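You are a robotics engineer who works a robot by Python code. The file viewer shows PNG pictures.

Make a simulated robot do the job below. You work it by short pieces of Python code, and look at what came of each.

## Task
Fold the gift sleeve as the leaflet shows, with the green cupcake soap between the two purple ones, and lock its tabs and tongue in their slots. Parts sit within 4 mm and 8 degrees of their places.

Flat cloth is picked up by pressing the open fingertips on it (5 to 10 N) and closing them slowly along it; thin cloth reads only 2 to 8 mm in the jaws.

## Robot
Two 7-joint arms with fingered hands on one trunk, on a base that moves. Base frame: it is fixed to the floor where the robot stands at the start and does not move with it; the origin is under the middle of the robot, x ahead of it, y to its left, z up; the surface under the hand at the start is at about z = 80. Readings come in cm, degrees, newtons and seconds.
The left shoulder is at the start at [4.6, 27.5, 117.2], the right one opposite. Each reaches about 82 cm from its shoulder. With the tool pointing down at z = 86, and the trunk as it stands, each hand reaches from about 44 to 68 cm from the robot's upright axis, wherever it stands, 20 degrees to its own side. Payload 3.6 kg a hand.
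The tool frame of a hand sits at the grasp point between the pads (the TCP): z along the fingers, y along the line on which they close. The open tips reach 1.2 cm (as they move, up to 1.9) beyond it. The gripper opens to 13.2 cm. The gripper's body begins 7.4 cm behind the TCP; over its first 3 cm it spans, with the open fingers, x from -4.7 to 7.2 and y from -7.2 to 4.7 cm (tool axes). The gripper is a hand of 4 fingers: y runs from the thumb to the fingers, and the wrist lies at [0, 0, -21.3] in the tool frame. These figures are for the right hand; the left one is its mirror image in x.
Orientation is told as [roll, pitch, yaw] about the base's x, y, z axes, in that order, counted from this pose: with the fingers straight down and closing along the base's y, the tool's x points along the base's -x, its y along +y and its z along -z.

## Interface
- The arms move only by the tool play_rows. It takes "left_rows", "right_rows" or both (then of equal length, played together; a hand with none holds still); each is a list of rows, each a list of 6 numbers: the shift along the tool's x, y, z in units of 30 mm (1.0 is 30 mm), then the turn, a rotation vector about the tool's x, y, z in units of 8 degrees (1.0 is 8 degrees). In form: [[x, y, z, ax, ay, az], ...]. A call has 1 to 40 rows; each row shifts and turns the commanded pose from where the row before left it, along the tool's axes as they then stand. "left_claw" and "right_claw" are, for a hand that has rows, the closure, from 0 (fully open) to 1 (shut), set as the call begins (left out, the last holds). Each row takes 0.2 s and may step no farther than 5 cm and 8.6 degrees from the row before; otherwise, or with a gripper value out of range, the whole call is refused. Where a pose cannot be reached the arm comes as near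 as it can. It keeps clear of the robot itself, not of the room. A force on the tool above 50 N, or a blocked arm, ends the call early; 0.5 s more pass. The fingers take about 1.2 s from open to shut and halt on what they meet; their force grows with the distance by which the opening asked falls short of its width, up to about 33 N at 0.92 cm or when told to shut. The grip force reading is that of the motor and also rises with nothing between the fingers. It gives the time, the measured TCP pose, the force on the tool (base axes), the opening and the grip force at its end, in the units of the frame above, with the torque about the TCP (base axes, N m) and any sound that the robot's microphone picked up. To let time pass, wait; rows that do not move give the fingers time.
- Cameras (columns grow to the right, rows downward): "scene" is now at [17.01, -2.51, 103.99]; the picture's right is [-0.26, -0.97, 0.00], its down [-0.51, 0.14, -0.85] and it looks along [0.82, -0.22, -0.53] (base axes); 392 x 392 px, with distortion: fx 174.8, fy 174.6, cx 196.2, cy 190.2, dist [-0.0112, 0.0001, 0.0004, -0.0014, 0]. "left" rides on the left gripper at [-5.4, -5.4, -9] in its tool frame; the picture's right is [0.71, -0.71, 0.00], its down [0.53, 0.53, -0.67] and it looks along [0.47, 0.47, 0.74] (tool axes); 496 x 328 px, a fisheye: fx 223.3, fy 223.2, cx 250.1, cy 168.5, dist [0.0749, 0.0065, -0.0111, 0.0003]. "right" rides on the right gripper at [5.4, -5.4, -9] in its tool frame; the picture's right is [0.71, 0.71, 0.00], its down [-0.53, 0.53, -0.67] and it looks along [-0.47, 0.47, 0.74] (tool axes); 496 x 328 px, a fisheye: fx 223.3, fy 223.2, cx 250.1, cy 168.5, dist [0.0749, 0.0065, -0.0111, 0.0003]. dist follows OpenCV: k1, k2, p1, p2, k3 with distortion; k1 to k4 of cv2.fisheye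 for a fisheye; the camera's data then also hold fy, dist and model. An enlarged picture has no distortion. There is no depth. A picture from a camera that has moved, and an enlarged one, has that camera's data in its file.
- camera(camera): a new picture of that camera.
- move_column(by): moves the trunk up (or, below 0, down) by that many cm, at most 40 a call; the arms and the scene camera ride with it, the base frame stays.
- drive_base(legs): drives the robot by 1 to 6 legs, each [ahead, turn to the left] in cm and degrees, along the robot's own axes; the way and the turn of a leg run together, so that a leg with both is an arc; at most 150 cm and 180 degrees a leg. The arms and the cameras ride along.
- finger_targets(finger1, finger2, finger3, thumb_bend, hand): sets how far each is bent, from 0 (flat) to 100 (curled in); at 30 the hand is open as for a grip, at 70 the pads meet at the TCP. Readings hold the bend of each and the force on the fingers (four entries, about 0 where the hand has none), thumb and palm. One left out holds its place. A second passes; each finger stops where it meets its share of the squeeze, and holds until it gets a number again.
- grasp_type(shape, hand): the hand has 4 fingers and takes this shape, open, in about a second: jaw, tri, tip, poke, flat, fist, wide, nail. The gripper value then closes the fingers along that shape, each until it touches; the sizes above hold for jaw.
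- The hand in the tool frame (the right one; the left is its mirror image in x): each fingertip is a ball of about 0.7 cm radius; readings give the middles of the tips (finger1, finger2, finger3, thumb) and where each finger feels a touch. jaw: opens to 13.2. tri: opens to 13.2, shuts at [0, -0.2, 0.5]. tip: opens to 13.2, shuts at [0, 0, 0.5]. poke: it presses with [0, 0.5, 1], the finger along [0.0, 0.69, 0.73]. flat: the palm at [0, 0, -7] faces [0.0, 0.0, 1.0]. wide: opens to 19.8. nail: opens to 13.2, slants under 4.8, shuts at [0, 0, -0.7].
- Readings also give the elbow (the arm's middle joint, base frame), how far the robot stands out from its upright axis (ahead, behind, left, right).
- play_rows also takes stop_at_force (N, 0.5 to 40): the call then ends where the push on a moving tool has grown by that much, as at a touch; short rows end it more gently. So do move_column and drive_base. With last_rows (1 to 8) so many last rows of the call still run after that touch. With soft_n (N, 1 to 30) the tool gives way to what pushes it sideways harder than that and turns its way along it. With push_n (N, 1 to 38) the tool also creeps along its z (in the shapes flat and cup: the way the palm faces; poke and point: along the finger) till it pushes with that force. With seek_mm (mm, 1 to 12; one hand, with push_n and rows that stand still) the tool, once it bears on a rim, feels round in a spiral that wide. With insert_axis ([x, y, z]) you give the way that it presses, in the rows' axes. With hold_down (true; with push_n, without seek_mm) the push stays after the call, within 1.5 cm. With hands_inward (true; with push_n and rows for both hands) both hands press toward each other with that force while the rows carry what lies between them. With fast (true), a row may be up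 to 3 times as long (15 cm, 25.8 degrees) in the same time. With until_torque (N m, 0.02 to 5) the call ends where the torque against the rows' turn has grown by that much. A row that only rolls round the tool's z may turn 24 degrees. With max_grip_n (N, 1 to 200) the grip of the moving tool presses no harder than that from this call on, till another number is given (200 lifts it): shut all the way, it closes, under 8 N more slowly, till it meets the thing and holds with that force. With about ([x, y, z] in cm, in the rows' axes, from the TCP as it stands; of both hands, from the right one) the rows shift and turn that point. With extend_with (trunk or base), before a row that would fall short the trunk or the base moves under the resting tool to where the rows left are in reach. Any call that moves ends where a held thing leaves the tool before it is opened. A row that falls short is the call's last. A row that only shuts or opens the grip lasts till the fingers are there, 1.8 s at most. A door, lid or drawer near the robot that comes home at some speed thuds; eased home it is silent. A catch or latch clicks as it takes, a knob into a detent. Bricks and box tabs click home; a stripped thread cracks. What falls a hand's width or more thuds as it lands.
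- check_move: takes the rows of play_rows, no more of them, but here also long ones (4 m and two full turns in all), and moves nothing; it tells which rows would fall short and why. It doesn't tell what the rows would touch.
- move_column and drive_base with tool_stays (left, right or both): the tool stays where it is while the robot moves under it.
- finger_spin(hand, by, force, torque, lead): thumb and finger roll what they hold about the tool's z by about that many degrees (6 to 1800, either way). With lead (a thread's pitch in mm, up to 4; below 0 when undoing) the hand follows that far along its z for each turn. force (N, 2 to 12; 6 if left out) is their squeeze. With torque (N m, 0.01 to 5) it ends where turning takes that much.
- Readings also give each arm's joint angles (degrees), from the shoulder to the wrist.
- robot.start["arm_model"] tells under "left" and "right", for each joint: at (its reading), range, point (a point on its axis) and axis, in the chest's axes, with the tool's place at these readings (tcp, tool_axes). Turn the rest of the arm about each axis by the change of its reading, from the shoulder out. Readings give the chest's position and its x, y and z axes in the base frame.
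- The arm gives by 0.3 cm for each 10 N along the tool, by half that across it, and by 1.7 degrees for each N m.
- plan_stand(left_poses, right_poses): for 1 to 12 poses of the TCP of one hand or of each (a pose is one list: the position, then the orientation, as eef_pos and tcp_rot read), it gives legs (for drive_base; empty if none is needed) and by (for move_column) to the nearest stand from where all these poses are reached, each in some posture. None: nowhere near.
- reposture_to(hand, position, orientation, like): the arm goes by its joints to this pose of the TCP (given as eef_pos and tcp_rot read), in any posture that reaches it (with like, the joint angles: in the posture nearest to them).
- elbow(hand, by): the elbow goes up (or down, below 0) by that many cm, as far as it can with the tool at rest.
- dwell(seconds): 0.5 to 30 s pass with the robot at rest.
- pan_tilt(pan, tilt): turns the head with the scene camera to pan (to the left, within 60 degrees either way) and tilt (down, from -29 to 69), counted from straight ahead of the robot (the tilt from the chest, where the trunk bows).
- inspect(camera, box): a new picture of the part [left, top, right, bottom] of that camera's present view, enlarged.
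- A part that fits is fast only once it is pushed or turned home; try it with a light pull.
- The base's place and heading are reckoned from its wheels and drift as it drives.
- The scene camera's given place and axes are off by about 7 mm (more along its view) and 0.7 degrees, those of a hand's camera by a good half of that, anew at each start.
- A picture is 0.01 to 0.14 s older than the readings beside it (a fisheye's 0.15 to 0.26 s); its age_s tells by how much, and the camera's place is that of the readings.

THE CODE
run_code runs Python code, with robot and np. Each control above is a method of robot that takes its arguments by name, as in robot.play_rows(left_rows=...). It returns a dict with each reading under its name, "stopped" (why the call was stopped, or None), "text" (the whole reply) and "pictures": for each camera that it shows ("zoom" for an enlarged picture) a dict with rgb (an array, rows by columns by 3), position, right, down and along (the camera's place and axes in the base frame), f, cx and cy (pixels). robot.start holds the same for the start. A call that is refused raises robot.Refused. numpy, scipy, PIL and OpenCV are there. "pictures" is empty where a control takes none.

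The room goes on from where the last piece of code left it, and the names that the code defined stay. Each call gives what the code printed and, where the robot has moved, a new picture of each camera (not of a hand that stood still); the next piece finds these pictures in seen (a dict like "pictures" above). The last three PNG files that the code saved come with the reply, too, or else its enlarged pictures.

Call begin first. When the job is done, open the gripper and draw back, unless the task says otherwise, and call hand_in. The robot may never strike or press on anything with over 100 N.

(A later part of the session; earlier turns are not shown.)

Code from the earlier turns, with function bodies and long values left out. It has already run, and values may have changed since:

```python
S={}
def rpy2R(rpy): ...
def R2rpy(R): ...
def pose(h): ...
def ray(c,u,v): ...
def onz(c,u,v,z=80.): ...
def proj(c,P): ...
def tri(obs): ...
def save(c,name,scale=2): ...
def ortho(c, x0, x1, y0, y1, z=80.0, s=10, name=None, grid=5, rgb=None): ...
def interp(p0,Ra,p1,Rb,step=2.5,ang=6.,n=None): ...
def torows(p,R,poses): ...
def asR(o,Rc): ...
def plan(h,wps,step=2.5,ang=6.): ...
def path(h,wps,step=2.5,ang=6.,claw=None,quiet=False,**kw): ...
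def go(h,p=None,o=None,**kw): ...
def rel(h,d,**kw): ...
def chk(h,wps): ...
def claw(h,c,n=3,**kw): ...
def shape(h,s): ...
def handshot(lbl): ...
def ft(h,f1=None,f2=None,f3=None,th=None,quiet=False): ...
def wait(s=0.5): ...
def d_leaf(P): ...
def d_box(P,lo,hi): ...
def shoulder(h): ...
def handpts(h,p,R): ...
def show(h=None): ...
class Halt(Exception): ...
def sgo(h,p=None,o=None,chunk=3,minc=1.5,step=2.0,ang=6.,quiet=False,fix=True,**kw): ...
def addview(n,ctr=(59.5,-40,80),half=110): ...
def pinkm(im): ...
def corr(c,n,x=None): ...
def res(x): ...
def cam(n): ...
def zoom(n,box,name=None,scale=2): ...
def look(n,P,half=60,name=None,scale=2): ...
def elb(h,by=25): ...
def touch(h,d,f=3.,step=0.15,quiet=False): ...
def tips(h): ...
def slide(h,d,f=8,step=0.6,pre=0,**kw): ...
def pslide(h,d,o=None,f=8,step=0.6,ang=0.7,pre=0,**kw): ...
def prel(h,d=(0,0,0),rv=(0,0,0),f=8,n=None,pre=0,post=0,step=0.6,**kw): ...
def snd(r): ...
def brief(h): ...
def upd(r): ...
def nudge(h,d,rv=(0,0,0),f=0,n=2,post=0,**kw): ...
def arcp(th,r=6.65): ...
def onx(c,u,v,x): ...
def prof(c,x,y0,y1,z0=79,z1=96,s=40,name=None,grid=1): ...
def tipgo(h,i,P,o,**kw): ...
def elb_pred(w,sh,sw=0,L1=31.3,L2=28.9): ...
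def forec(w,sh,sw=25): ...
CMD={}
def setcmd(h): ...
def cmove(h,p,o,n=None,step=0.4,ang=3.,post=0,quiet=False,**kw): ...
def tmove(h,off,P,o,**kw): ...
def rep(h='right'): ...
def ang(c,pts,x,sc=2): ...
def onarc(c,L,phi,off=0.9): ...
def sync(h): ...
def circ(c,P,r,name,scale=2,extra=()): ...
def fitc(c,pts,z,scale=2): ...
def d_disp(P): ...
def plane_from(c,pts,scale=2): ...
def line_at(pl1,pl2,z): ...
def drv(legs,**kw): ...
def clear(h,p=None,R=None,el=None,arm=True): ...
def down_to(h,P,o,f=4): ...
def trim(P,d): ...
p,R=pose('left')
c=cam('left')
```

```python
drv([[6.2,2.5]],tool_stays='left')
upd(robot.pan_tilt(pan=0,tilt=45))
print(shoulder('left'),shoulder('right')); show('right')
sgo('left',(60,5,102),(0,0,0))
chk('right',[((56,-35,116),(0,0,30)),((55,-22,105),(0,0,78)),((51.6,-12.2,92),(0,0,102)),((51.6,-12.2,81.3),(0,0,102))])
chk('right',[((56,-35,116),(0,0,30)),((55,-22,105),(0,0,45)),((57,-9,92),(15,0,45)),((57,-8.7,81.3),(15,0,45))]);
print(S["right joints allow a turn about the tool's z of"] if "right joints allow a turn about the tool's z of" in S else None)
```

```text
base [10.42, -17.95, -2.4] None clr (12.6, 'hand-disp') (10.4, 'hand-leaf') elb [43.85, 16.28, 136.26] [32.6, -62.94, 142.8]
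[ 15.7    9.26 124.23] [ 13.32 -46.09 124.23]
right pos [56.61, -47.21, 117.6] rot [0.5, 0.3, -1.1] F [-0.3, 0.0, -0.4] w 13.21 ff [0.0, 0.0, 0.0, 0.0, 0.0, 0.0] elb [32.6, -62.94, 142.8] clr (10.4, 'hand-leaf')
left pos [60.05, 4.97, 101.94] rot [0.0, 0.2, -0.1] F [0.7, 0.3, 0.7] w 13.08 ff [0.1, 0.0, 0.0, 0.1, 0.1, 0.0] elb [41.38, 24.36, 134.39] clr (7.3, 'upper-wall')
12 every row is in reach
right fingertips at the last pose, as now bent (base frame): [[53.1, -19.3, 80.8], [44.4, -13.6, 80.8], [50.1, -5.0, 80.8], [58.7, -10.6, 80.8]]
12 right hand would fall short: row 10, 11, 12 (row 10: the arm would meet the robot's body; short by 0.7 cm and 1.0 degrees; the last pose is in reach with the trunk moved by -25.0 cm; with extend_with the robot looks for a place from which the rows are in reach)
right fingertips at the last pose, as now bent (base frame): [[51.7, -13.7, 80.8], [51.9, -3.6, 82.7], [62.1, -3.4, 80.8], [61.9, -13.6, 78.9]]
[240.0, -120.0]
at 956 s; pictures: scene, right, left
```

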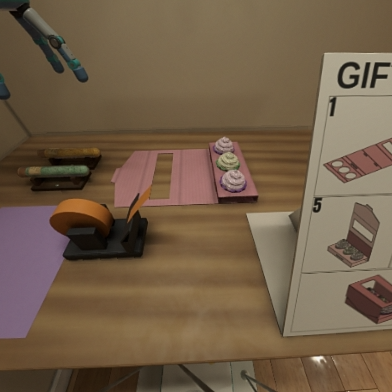

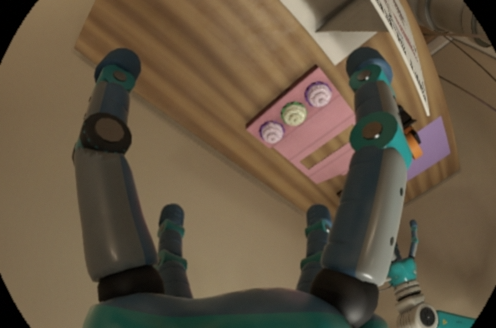

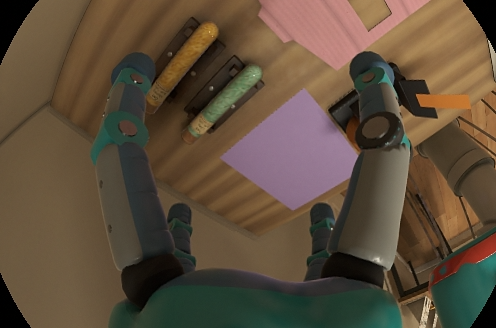

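```python
def reach(h,p,o,via=()):
    rows=plan(h,list(via)+[(p,o)],step=6,ang=15)
    t=robot.check_move(**{h+'_rows':rows[:40]})['text'].split('\n')[0]; print(h,p,o,t[:170])
via=[((56,-35,116),(0,0,30)),((55,-22,105),(0,0,45))]
for p,o in [((55.5,-13,81.2),(0,0,45)),((56,-14,81.2),(0,0,45)),((57,-16,81.2),(0,0,45)),((60,-20,81.2),(0,0,45)),((54,-12,81.2),(0,0,45)),((54,-8.7,81.2),(20,0,0)),((57,-8.7,81.2),(25,0,0)),((55,-15.5,81.2),(20,0,0))]:
    reach('right',p,o,via)
shape('right','poke'); shape('right','nail'); claw('right',0.78); print(S['right_fingertips']); claw('right',1.0,n=6); print(S['right_fingertips']); claw('right',0.78)
shape('left','tip'); claw('left',0.77); print(S['left_fingertips'])
```

```text
right (55.5, -13, 81.2) (0, 0, 45) every row is in reach
right (56, -14, 81.2) (0, 0, 45) every row is in reach
right (57, -16, 81.2) (0, 0, 45) every row is in reach
right (60, -20, 81.2) (0, 0, 45) every row is in reach
right (54, -12, 81.2) (0, 0, 45) every row is in reach
right (54, -8.7, 81.2) (20, 0, 0) every row is in reach
right (57, -8.7, 81.2) (25, 0, 0) every row is in reach
right (55, -15.5, 81.2) (20, 0, 0) every row is in reach
right poke tips [[1.78, -0.06, -2.62], [-0.03, 1.71, -2.61], [-1.7, 0.0, -2.63], [0.01, 0.27, 0.38]] bend [77.0, 77.0, 77.0, 92.0] w 0.0
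right nail tips [[8.96, -0.04, -0.4], [0.02, 6.99, 0.56], [-9.37, -0.05, -0.74], [0.03, -7.08, 0.55]] bend [13.0, 32.0, 9.0, 31.0] w 13.1
right pos [56.67, -47.18, 117.58] rot [0.5, 0.3, -1.1] F [0.9, -0.2, 0.6] w 2.94 ff [0.0, 0.0, 0.0, 0.1, 0.1, 0.0] elb [32.28, -62.95, 142.55] clr (10.9, 'hand-leaf')
[[9.59, -0.01, -0.91], [0.03, 2.11, -0.73], [-9.62, -0.01, -0.95], [-0.02, -2.19, -0.66]]
right pos [56.68, -47.17, 117.59] rot [0.5, 0.3, -1.1] F [0.1, -0.9, 0.0] w 0.01 ff [0.0, 0.1, 0.0, 0.1, 0.0, 0.0] elb [32.28, -62.95, 142.55] clr (10.4, 'hand-leaf')
[[8.05, -0.01, 0.2], [-0.02, 0.31, -0.74], [-8.18, 0.03, 0.11], [-0.01, -0.42, -0.83]]
right pos [56.68, -47.17, 117.59] rot [0.5, 0.3, -1.1] F [-0.8, 0.3, 0.6] w 2.89 ff [0.0, 0.0, 0.0, 0.0, 0.0, 0.0] elb [32.28, -62.95, 142.55] clr (10.9, 'hand-leaf')
left tip tips [[-9.45, -0.04, -0.79], [-0.01, 7.23, 0.47], [9.26, 0.08, -0.73], [-0.05, -7.3, 0.52]] bend [7.0, 30.0, 9.0, 26.0] w 13.15
left pos [60.06, 4.98, 101.96] rot [0.0, 0.2, -0.1] F [0.2, 0.5, 0.8] w 3.03 ff [0.0, 0.1, 0.1, 0.0, 0.0, 0.1] elb [41.39, 24.14, 134.4] clr (7.6, 'upper-wall')
[[-9.31, 0.0, -0.79], [0.0, 2.22, 0.55], [9.61, -0.02, -0.85], [0.01, -2.18, 0.48]]
at 970 s; pictures: scene, right, left
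```

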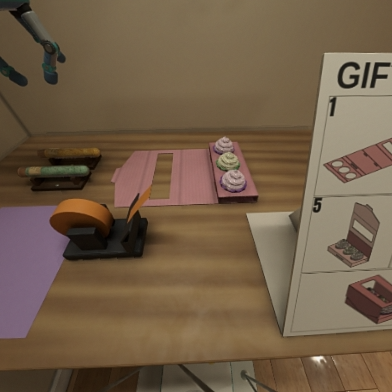

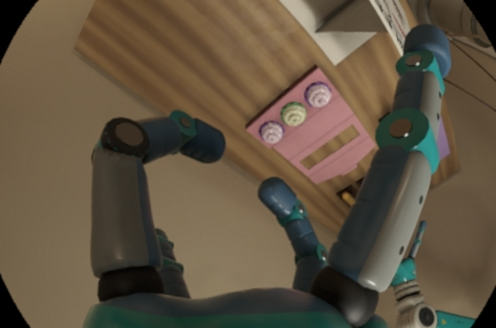

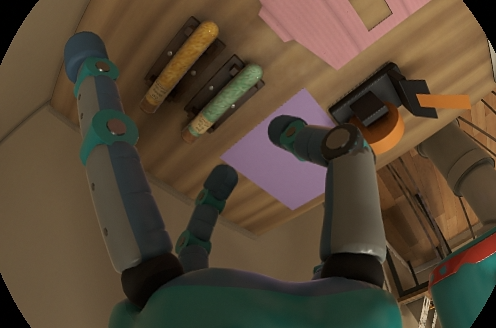

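```python
sgo('left',(62,9,100),(0,0,0))
sgo('right',(58,-35,116),(0,0,30))
sgo('right',(57,-22,106),(0,0,80))
sgo('right',(54,-13,96),(0,0,108)); wait(0.5)
c=cam('right'); im=ortho(c,44,66,-28,2,80.17,32,'z1.png',1)
c=cam('left'); im=ortho(c,44,74,-28,8,80.17,24,'z2.png',2)
```

```text
left pos [61.99, 8.92, 99.9] rot [0.0, 0.0, 0.4] F [-0.1, 0.9, 0.0] w 3.02 ff [0.1, 0.1, 0.0, 0.0, 0.0, 0.0] elb [41.29, 25.76, 132.67] clr (5.9, 'upper-wall')
right pos [58.0, -34.97, 116.0] rot [0.2, 0.2, 29.9] F [-0.2, -0.7, -0.2] w 2.89 ff [0.1, 0.0, 0.0, 0.0, 0.0, 0.0] elb [38.07, -55.22, 141.73] clr (10.5, 'hand-leaf')
right pos [56.96, -22.03, 106.02] rot [-0.2, 0.0, 79.9] F [-0.9, 0.6, 0.6] w 2.89 ff [0.0, 0.0, 0.1, 0.0, 0.1, 0.0] elb [43.03, -46.56, 134.87] clr (10.5, 'hand-leaf')
right pos [53.96, -12.94, 95.93] rot [0.3, -0.2, 107.9] F [0.5, -0.1, -0.4] w 2.89 ff [0.0, 0.1, 0.0, 0.0, 0.0, 0.0] elb [43.78, -38.04, 127.32] clr (7.6, 'hand-disp')
at 979 s; pictures: scene, right, left, z1.png, z2.png
```

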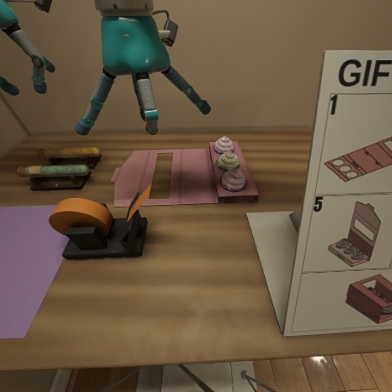

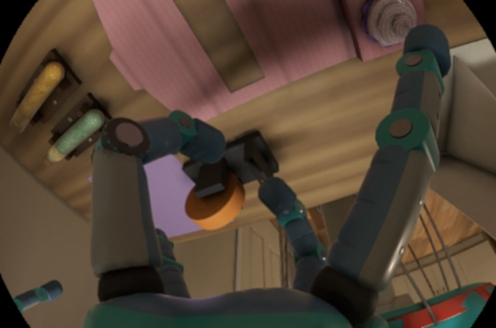

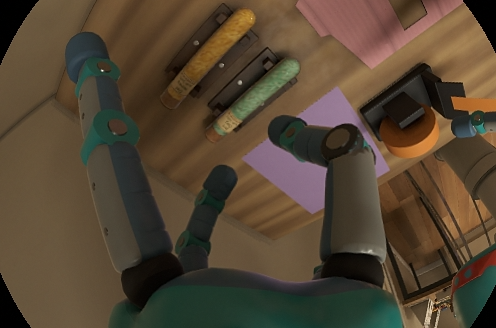

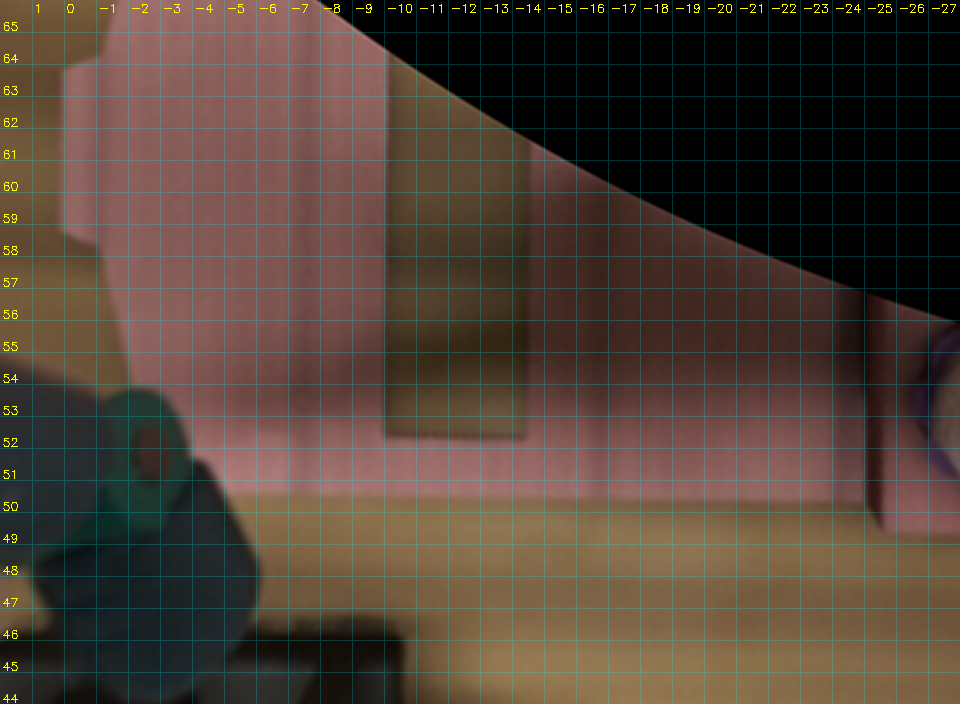

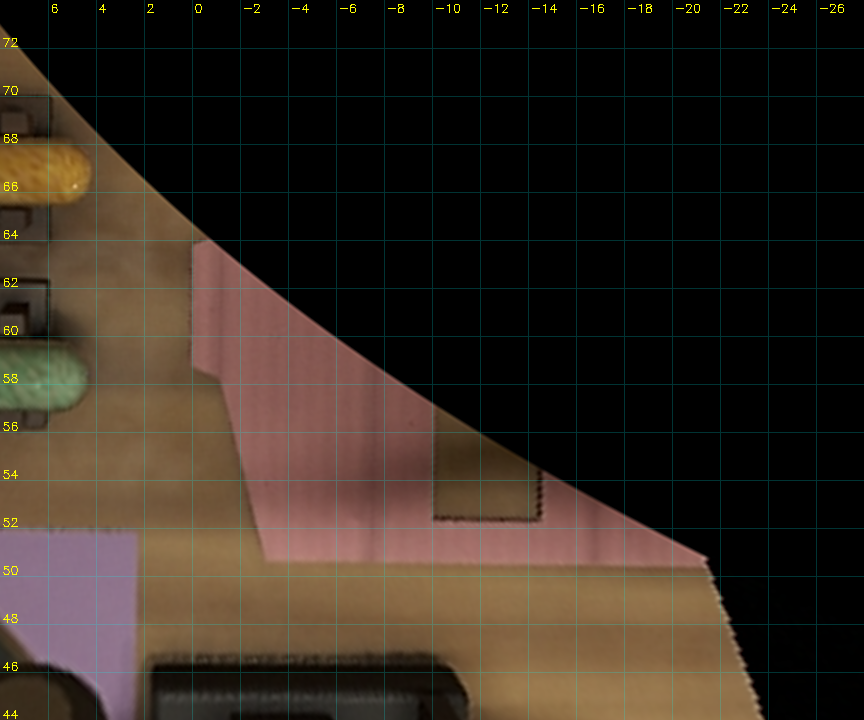

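```python
elb('right',20)
sgo('right',(52.2,-12.6,88),(0,0,108),step=1.5)
elb('right',20)
sgo('right',(51.42,-12.6,82.5),(0,0,108),step=1.0,minc=0.8)
print(tips('right'))
look('scene',(51.5,-12,83),60,'z1.png',2);
```

```text
right pos [53.99, -12.95, 95.93] rot [0.1, -0.1, 107.8] F [-0.3, 0.1, -0.7] w 2.89 ff [0.0, 0.0, 0.0, 0.0, 0.0, 0.0] elb [42.24, -35.64, 131.37] clr (7.6, 'hand-disp')
[111.4, 5.6, -112.3, 69.3, 125.5, -58.0, -129.9]
right pos [52.16, -12.52, 88.29] rot [-0.3, 0.1, 107.9] F [0.1, 0.3, 0.5] w 2.89 ff [0.0, 0.1, 0.0, 0.0, 0.1, 0.0] elb [43.1, -35.55, 124.69] clr (1.9, 'hand-disp')
right pos [52.19, -12.53, 88.25] rot [-0.3, 0.1, 107.9] F [-0.2, -0.1, -0.3] w 2.89 ff [0.0, 0.0, 0.0, 0.1, 0.0, 0.0] elb [43.1, -35.55, 124.69] clr (2.0, 'hand-disp')
[99.5, 1.1, -110.5, 66.6, 111.5, -56.0, -123.3]
right pos [51.51, -12.58, 82.56] rot [0.3, -0.1, 107.7] F [0.3, -0.2, 0.3] w 2.89 ff [0.1, 0.0, 0.0, 0.0, 0.1, 0.0] elb [42.17, -34.51, 120.29] clr (0.9, 'hand-disp')
[[ 54.39 -21.73  83.47]
 [ 49.51 -13.24  83.27]
 [ 48.71  -3.6   83.24]
 [ 53.45 -11.95  83.26]]
at 988 s; pictures: scene, right, z1.png
```

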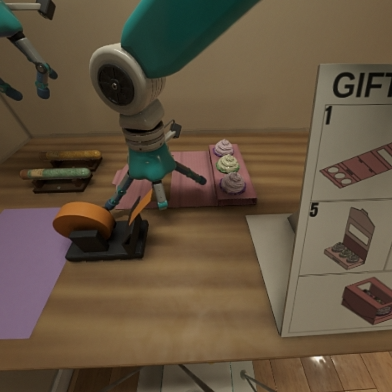

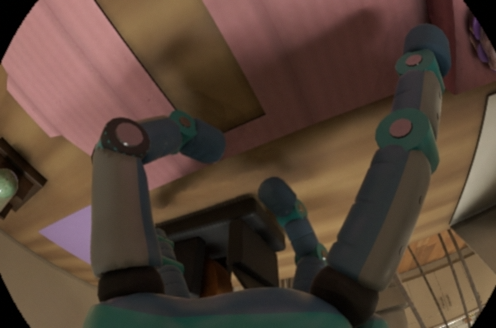

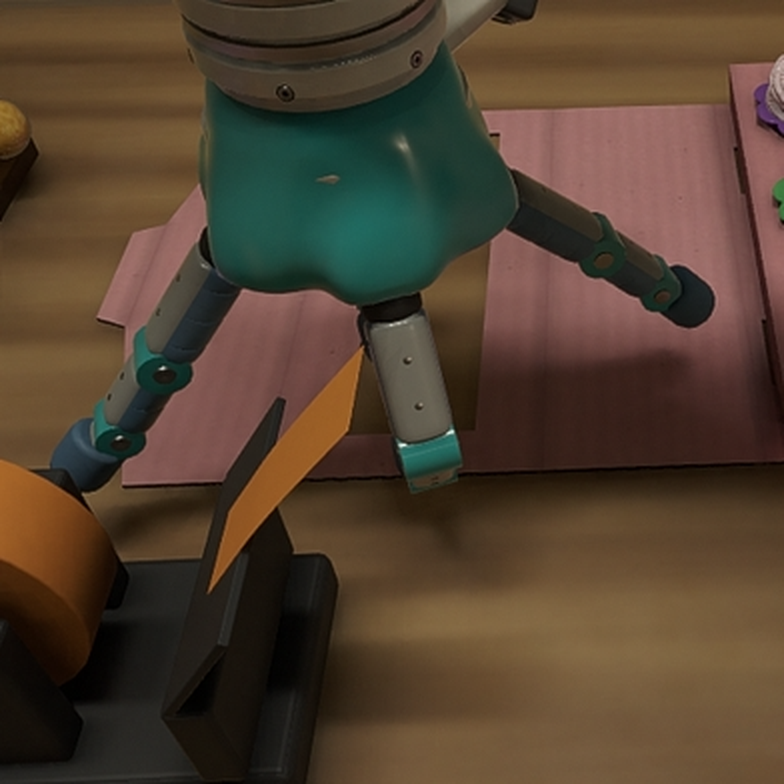

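```python
def armclr(h):
    p,R=pose(h); el=np.array(S[h+'_elbow']); w=p+R@[0,0,-21.3]
    P=np.array([w+(el-w)*t for t in np.linspace(0,1,12)]); r=4.6+np.linspace(0,1,12)
    return round(float((d_leaf(P)-r).min()),1)
print(armclr('right'))
r=touch('right',(-0.08,0,-2.9),f=2.5,step=0.12); brief('right'); print(tips('right'),armclr('right'))
look('right',(51.4,-12.6,80.5),70,'z1.png',2);
```

```text
2.9
right pos [51.51, -12.64, 79.87] rot [0.3, -0.1, 107.7] F [-0.7, 0.1, 0.4] w 2.91 ff [0.0, 0.0, 0.1, 0.0, 1.1, 0.1] elb [41.81, -34.6, 117.39] clr (0.5, 'fore-leaf')
STOPPED stopped in row 25 (right hand): the force on the tool changed by as much as was asked; the commanded pose now lies on the row's line, as far along as the tool got
r p [51.51, -12.64, 79.87] F [-0.7, 0.1, 0.4] ff [0.0, 0.0, 0.1, 0.0, 1.1, 0.1] touch [None, None, None, [-0.03, -2.15, -0.03]] | other F [0.6, -0.3, 0.3]
[[ 54.39 -21.79  80.78]
 [ 49.51 -13.3   80.58]
 [ 48.71  -3.66  80.55]
 [ 53.45 -12.01  80.57]] 0.5
at 993 s; pictures: scene, right, z1.png
```

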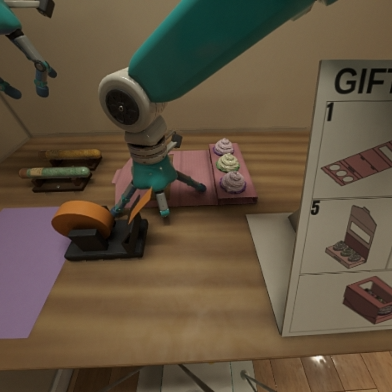

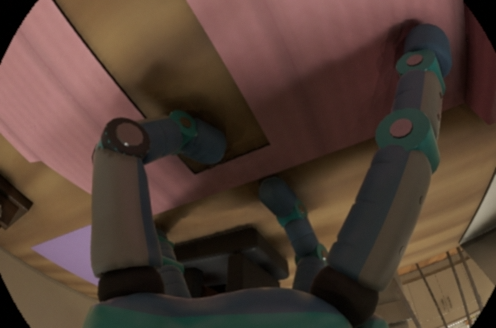

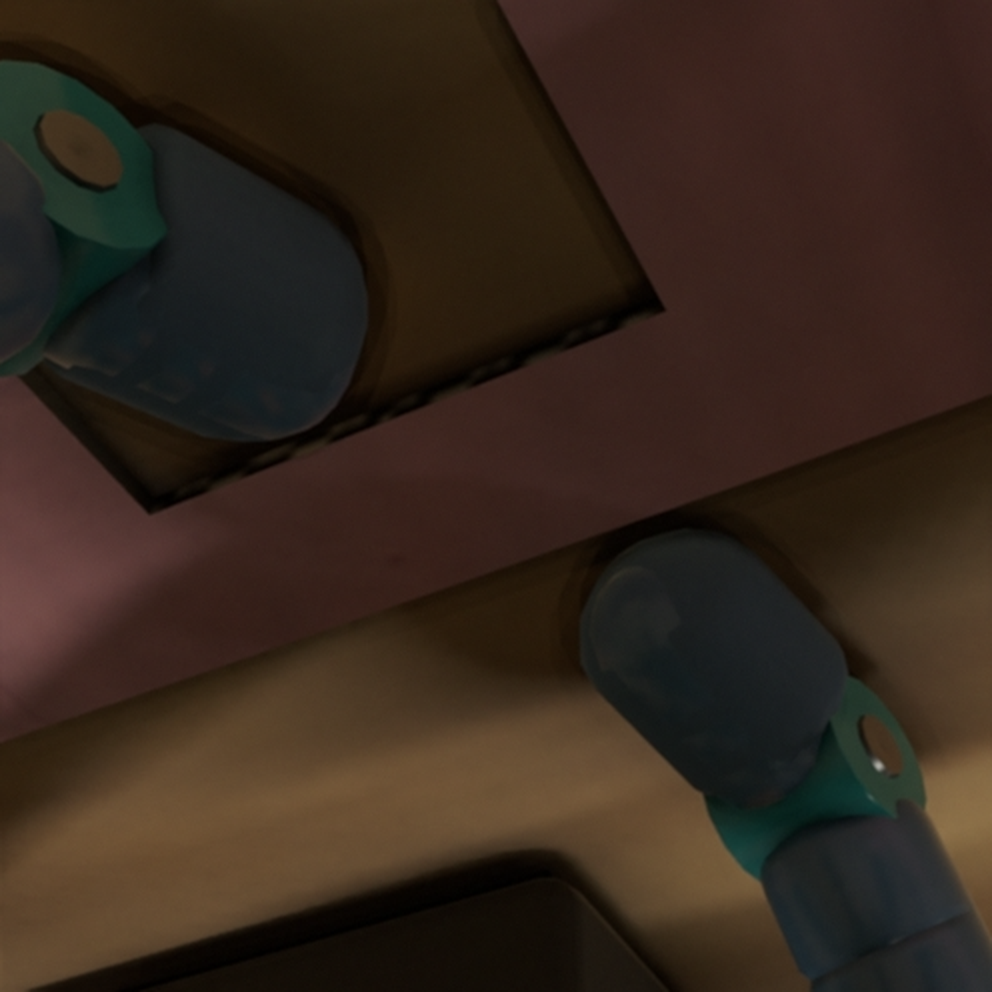

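```python
prel('right',(0,0,0),f=5,n=1,pre=3); brief('right'); print(armclr('right'))
r=upd(robot.play_rows(right_rows=[[0]*6]*8,right_claw=1.0,max_grip_n=7,push_n=5)); snd(r); show('right'); brief('right'); print(S['right_fingertips'],armclr('right'))
look('right',(51.4,-12.6,80.5),70,'z1.png',2);
zoom('scene',[230,0,392,162],'z2.png',2);
```

```text
right pos [51.53, -12.69, 80.0] rot [0.3, -0.1, 107.7] F [0.5, -1.2, 5.4] w 2.99 ff [0.3, 1.9, 0.1, 0.0, 2.7, 0.0] elb [41.65, -34.71, 117.06] clr (0.3, 'fore-leaf')
r p [51.53, -12.69, 80.0] F [0.5, -1.2, 5.4] ff [0.3, 1.9, 0.1, 0.0, 2.7, 0.0] touch [None, [0.05, 2.01, -0.1], None, [-0.01, -2.1, -0.13]] | other F [0.2, -1.2, 0.0]
0.3
right pos [51.51, -12.42, 80.12] rot [0.1, -0.6, 107.7] F [-0.8, 0.7, 5.5] w 1.69 ff [2.2, 5.2, 4.8, 0.0, 5.1, 0.1] elb [41.41, -34.86, 117.17] clr (0.3, 'fore-leaf')
r p [51.51, -12.42, 80.12] F [-0.8, 0.7, 5.5] ff [2.2, 5.2, 4.8, 0.0, 5.1, 0.1] touch [[9.52, 0.0, -0.27], [0.4, 1.08, -0.02], [-8.96, -0.01, 0.08], [-0.42, -1.06, 0.0]] | other F [-0.4, 0.2, -0.8]
[[9.52, 0.01, -0.79], [0.05, 1.52, -0.7], [-8.97, -0.01, -0.44], [-0.02, -1.56, -0.67]] 0.3
at 996 s; pictures: scene, right, z1.png, z2.png
```

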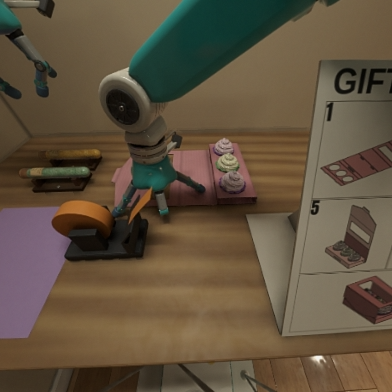

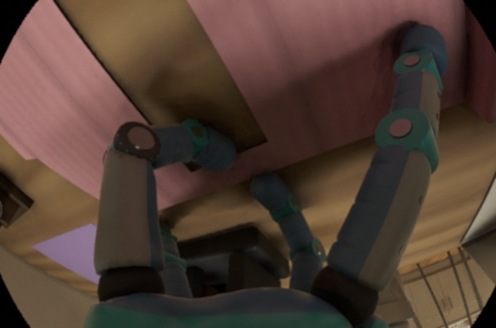

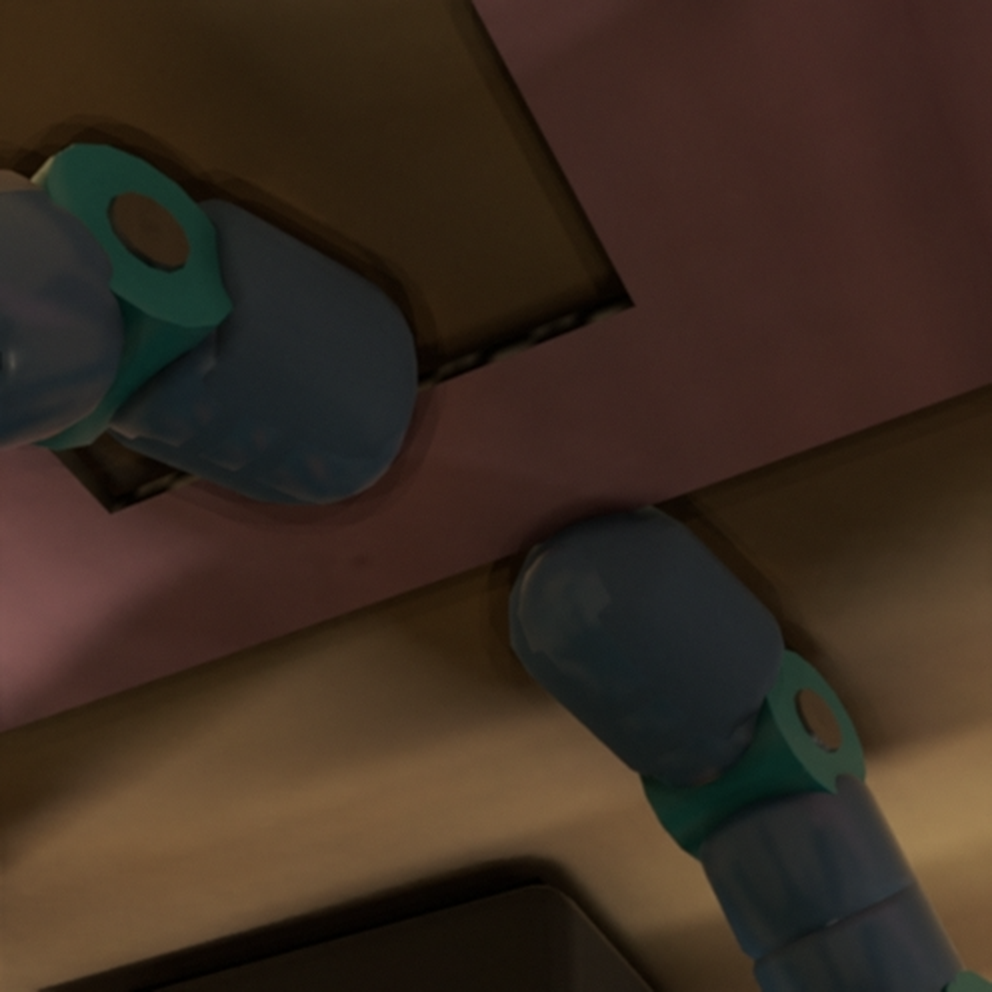

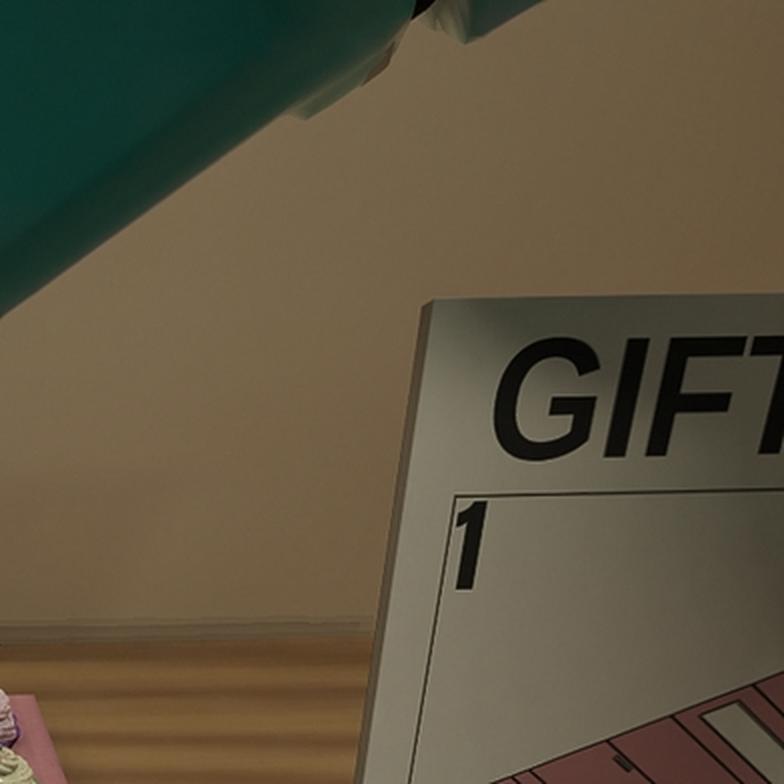

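```python
setcmd('right'); p,R=CMD['right']
cmove('right',p+[0,-0.05,1.0],R,step=0.2,post=2)
cmove('right',p+[0,-0.25,2.0],R,step=0.2,post=3); print(S['right_fingertips'],S['right_grip_width'])
z=look('scene',(58,-12,82),60,'z1.png',2)
c=cam('left'); save(c,'z2.png',2)
```

```text
r p [51.67, -12.8, 80.67] F [-0.5, -0.4, 0.0] ff [1.9, 5.9, 0.0, 0.0, 5.3, 0.0] touch [[8.54, 0.02, 0.35], [0.33, 1.07, -0.06], None, [-0.35, -0.92, -0.2]] | other F [-0.2, -0.3, 0.7]
r p [51.5, -12.82, 81.89] F [0.3, -1.4, -0.5] ff [0.3, 5.5, 0.0, 0.0, 5.5, 0.1] touch [None, [0.42, 1.14, 0.01], None, [-0.44, -0.98, -0.08]] | other F [0.4, -0.1, 0.5]
[[7.79, -0.04, 0.29], [-0.04, 1.49, -0.53], [-8.45, 0.03, 0.01], [-0.02, -1.56, -0.67]] 1.62
at 1000 s; pictures: scene, right, z1.png, z2.png
```

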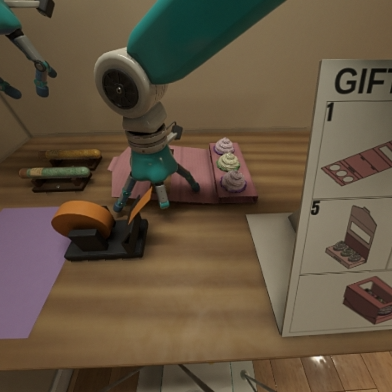

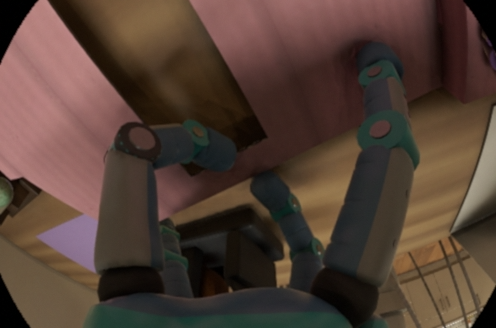

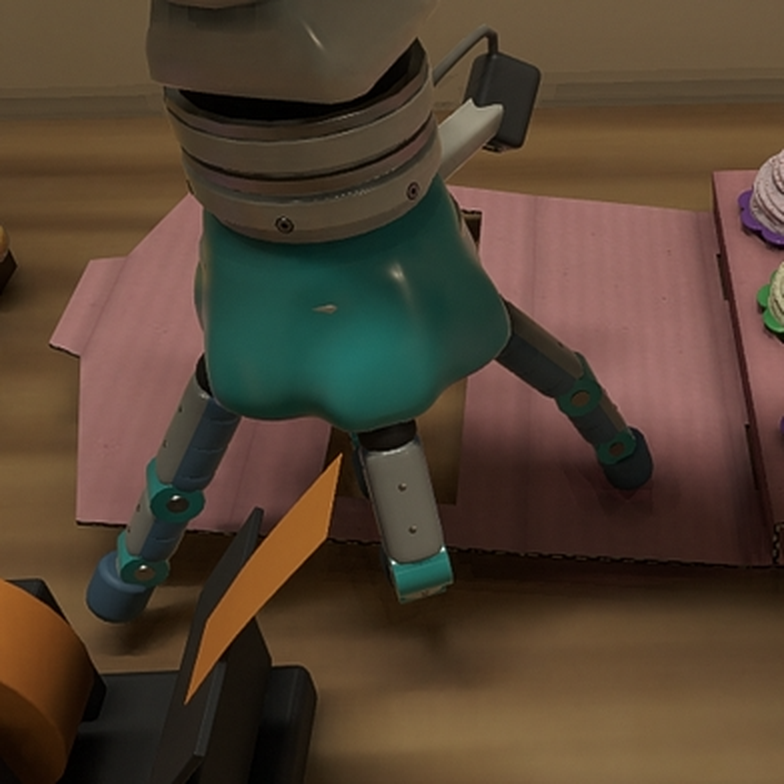

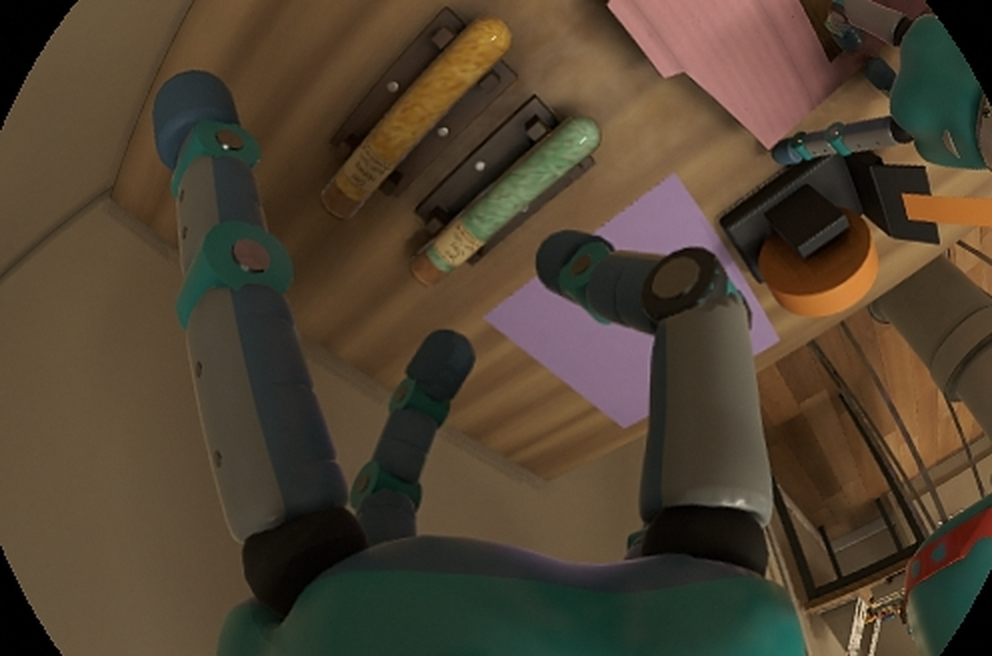

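```python
for a,b in [((51,345),(664,77)),((91,260),(609,6)),((78,355),(685,71)),((77,523),(769,149))]:
    print(tri([(z,a[0]/2,a[1]/2),(c,b[0]/2,b[1]/2)]))
claw('left',0.8); print(S['left_fingertips'])
```

```text
(array([58.89, -0.3 , 84.17]), [0.07, 0.07])
(array([63.81, -0.36, 84.34]), [0.05, 0.05])
(array([58.36, -1.41, 84.13]), [0.12, 0.12])
(array([50.76, -3.34, 83.66]), [0.08, 0.08])
left pos [61.98, 8.82, 99.92] rot [0.1, 0.0, 0.4] F [-0.6, -0.7, -0.1] w 2.55 ff [0.0, 0.0, 0.0, 0.1, 0.0, 0.1] elb [41.17, 25.28, 133.15] clr (6.4, 'upper-wall')
STOPPED stopped in row 3 (right hand): the held thing left the tool; the commanded pose is now the measured one
[[-9.73, 0.01, -1.11], [-0.02, 1.87, 0.45], [9.48, -0.04, -0.73], [-0.01, -1.95, 0.51]]
at 1002 s; pictures: scene, right, left
```

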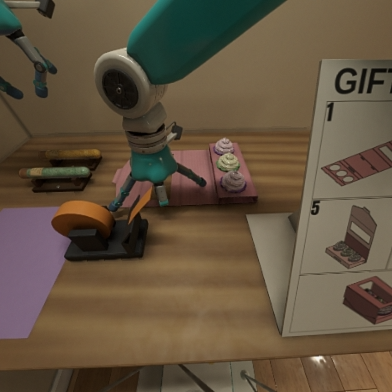

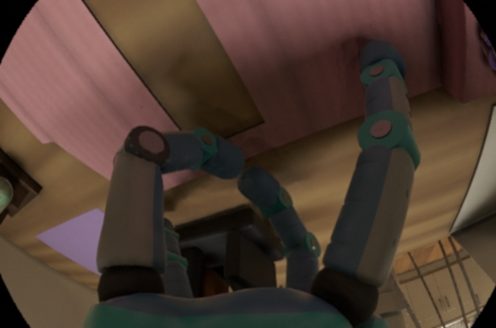

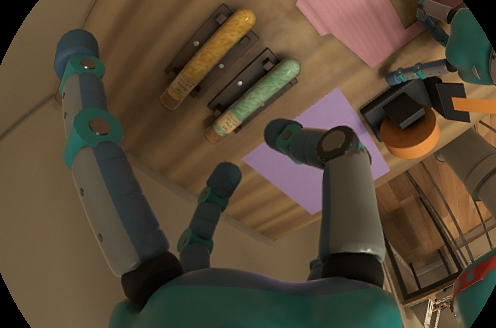

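```python
brief('right'); print(S['right_fingertips'])
z=look('scene',(58,-12,82),60,'z1.png',2)
c=cam('left'); save(c,'z2.png',2)
```

```text
r p [51.49, -12.8, 81.87] F [-0.7, 0.3, -0.3] ff [0.1, 0.0, 0.1, 0.0, 0.0, 0.0] touch None | other F [-0.6, -0.7, -0.1]
[[9.41, 0.02, -0.81], [0.03, 0.62, -0.73], [-9.26, 0.02, -0.67], [-0.04, -0.82, -0.7]]
at 1002 s; pictures: z1.png, z2.png
```

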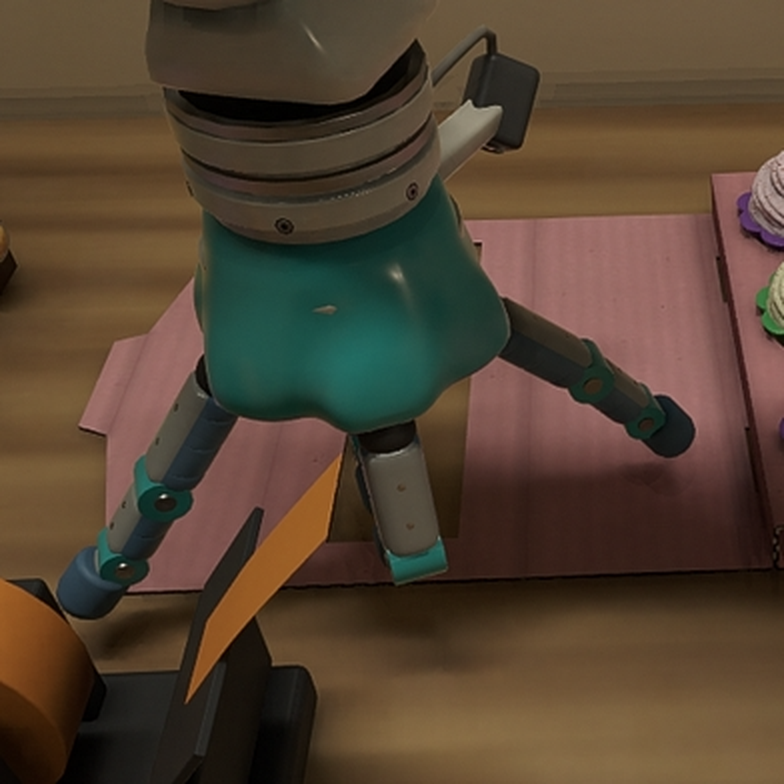

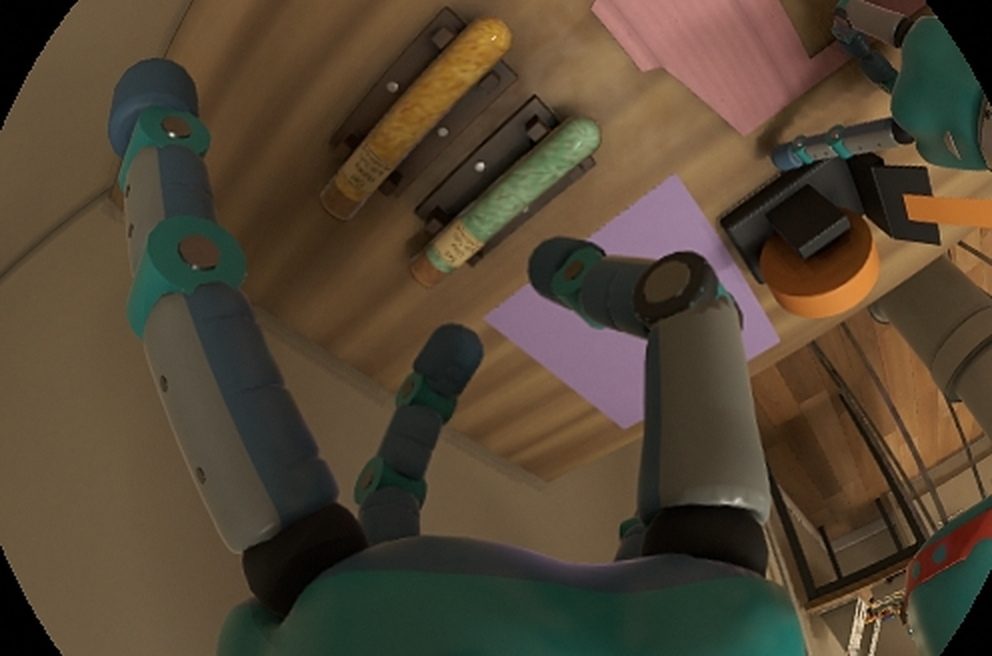

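```python
claw('right',0.78)
claw('left',0.78); print(S['left_fingertips'])
F2=np.array([0,2.1,0.5])
oL=(-25,0,0)
RL=rpy2R(oL)
reach('left',tuple(np.array([62.6,1.2,81])-RL@F2),oL,[((62.5,2,92),(-15,0,0))])
sgo('left',(62.6,1,92),(-15,0,0),step=1.5)
sgo('left',np.array([62.6,1.2,85])-RL@F2,oL,step=1.0,minc=0.5)
print(tips('left')); wait(0.5)
c=look('left',(62,-0.5,80.2),70,'z1.png',2)
im=ortho(cam('left'),54,70,-8,10,80.17,40,'z2.png',1)
look('scene',(62,2,83),50,'z3.png',2);
```

```text
right pos [51.49, -12.8, 81.86] rot [0.3, -0.1, 108.3] F [-0.8, -0.3, 0.3] w 2.82 ff [0.0, 0.0, 0.0, 0.1, 0.0, 0.0] elb [42.46, -35.26, 118.75] clr (0.8, 'hand-disp')
left pos [61.98, 8.82, 99.93] rot [0.1, 0.0, 0.4] F [0.0, -0.2, 0.6] w 2.9 ff [0.1, 0.0, 0.0, 0.0, 0.1, 0.0] elb [41.17, 25.28, 133.15] clr (6.4, 'upper-wall')
[[-9.73, 0.01, -1.11], [0.05, 2.09, 0.53], [9.48, -0.04, -0.73], [0.01, -2.05, 0.49]]
left (np.float64(62.6), np.float64(-0.4919372219066156), np.float64(82.34065224317379)) (-25, 0, 0) every row is in reach
left pos [62.64, 1.14, 91.84] rot [-15.4, 0.0, -0.1] F [-0.6, -0.2, -0.6] w 2.9 ff [0.0, 0.0, 0.0, 0.1, 0.0, 0.0] elb [43.35, 23.94, 126.23] clr (5.0, 'hand-rack')
left pos [62.51, -0.43, 86.45] rot [-25.2, -0.1, 0.1] F [0.1, 0.4, -0.1] w 2.9 ff [0.0, 0.1, 0.0, 0.0, 0.1, 0.0] elb [42.81, 24.22, 120.45] clr (1.0, 'hand-rack')
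[[72.24  0.07 87.47]
 [62.46  1.24 85.08]
 [53.03 -0.17 87.11]
 [62.5  -2.49 86.88]]
at 1011 s; pictures: scene, right, left, z1.png, z2.png, z3.png
```

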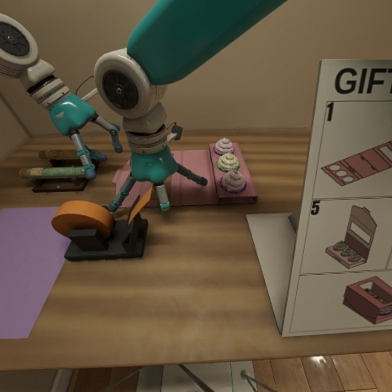

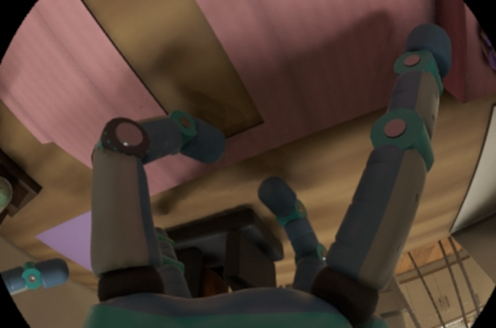

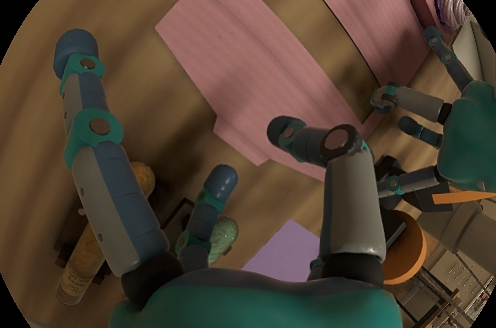

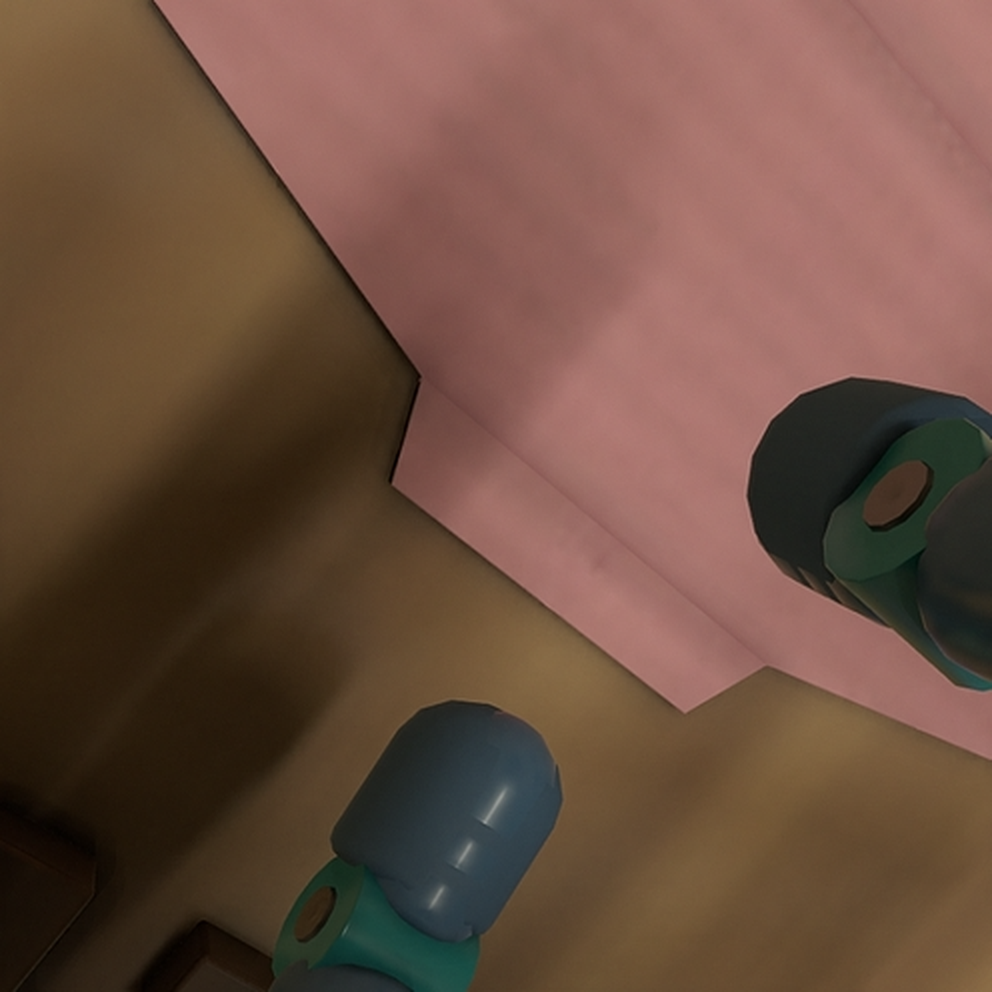

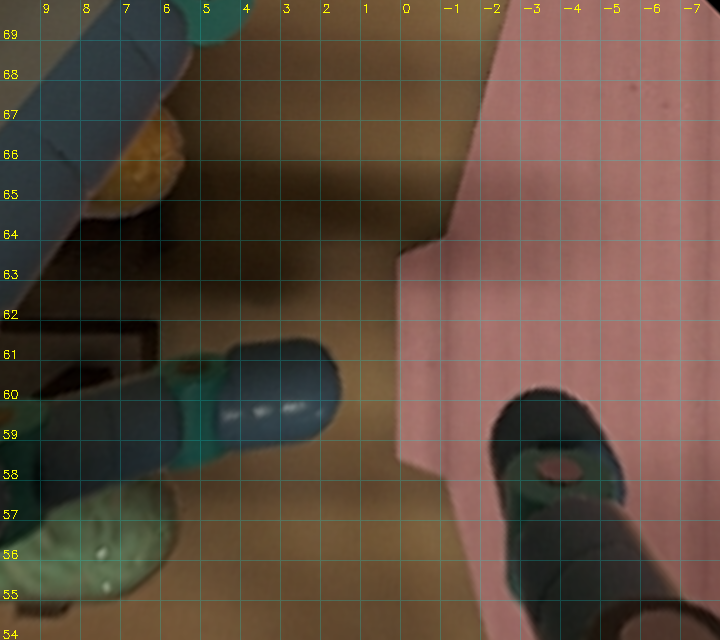

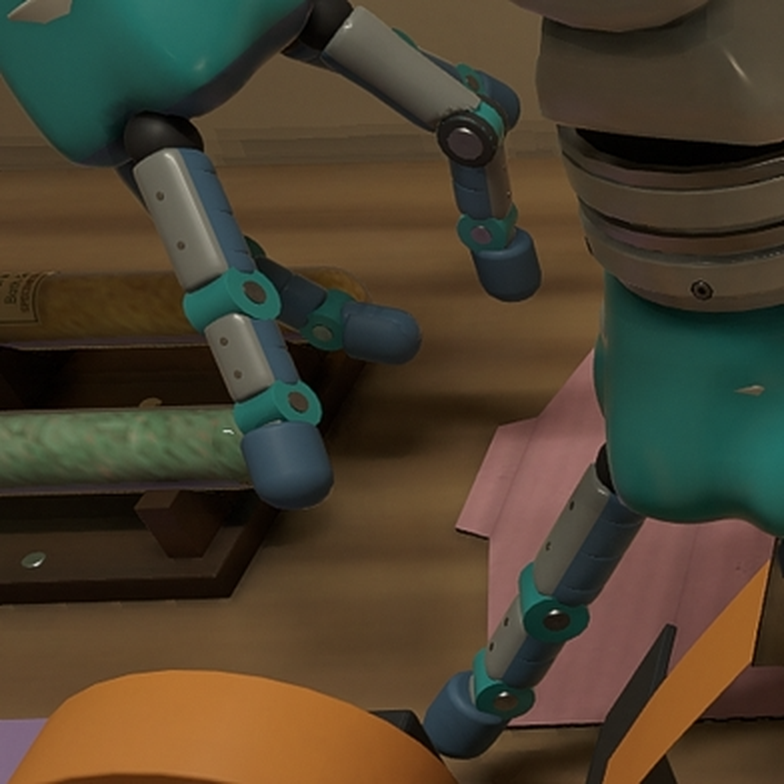

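```python
setcmd('left')
tmove('left',F2,(62.6,1.1,82.0),oL,step=0.4,post=1,stop_at_force=3)
r=touch('left',(0,0,-1.4),f=2.0,step=0.1); brief('left'); print(tips('left'))
sgo('right',(51.42,-12.6,81.2),(0,0,108),step=1.0,minc=0.0)
r=touch('right',(0,0,-1.5),f=2.5,step=0.12); brief('right'); print(tips('right'))
look('left',(62,-0.5,80.2),70,'z1.png',2)
look('right',(51.4,-12.6,80.5),70,'z2.png',2)
look('scene',(62,2,83),50,'z3.png',2);
```

```text
l p [62.6, -0.45, 83.32] F [1.1, 0.1, -0.7] ff [0.0, 0.0, 0.0, 0.1, 0.1, 0.0] touch None | other F [0.9, 0.2, 0.2]
left pos [62.79, -0.58, 81.95] rot [-25.0, 0.1, -0.2] F [0.1, 0.7, 1.9] w 2.9 ff [0.0, 2.3, 0.0, 0.1, 0.1, 0.0] elb [43.39, 22.82, 117.35] clr (0.0, 'hand-rack')
STOPPED stopped in row 14 (left hand): the force on the tool changed by as much as was asked; the commanded pose now lies on the row's line, as far along as the tool got
l p [62.79, -0.58, 81.95] F [0.1, 0.7, 1.9] ff [0.0, 2.3, 0.0, 0.1, 0.1, 0.0] touch [None, [-0.03, 2.21, 1.06], None, None] | other F [-0.7, -1.0, -0.4]
[[72.52 -0.14 82.93]
 [62.8   1.01 80.65]
 [53.31 -0.27 82.65]
 [62.77 -2.64 82.37]]
right pos [51.59, -12.51, 81.25] rot [-0.1, 0.0, 107.7] F [0.3, -0.3, 0.0] w 2.82 ff [0.0, 0.1, 0.0, 0.0, 0.0, 0.1] elb [42.15, -34.91, 118.42] clr (0.7, 'hand-disp')
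right pos [51.44, -12.51, 79.94] rot [-0.1, -0.1, 107.7] F [-0.6, 0.0, 2.4] w 2.91 ff [0.0, 0.8, 0.1, 0.0, 0.9, 0.0] elb [41.71, -34.66, 117.05] clr (0.3, 'fore-leaf')
STOPPED stopped in row 11 (right hand): the force on the tool changed by as much as was asked; the commanded pose now lies on the row's line, as far along as the tool got
r p [51.44, -12.51, 79.94] F [-0.6, 0.0, 2.4] ff [0.0, 0.8, 0.1, 0.0, 0.9, 0.0] touch [None, [0.04, 1.95, -0.04], None, [0.04, -2.1, 0.02]] | other F [1.1, -0.3, 3.0]
[[ 54.44 -21.82  80.93]
 [ 49.4  -13.14  80.6 ]
 [ 48.46  -3.33  80.85]
 [ 53.49 -11.97  80.67]]
at 1021 s; pictures: scene, right, left, z1.png, z2.png, z3.png
```

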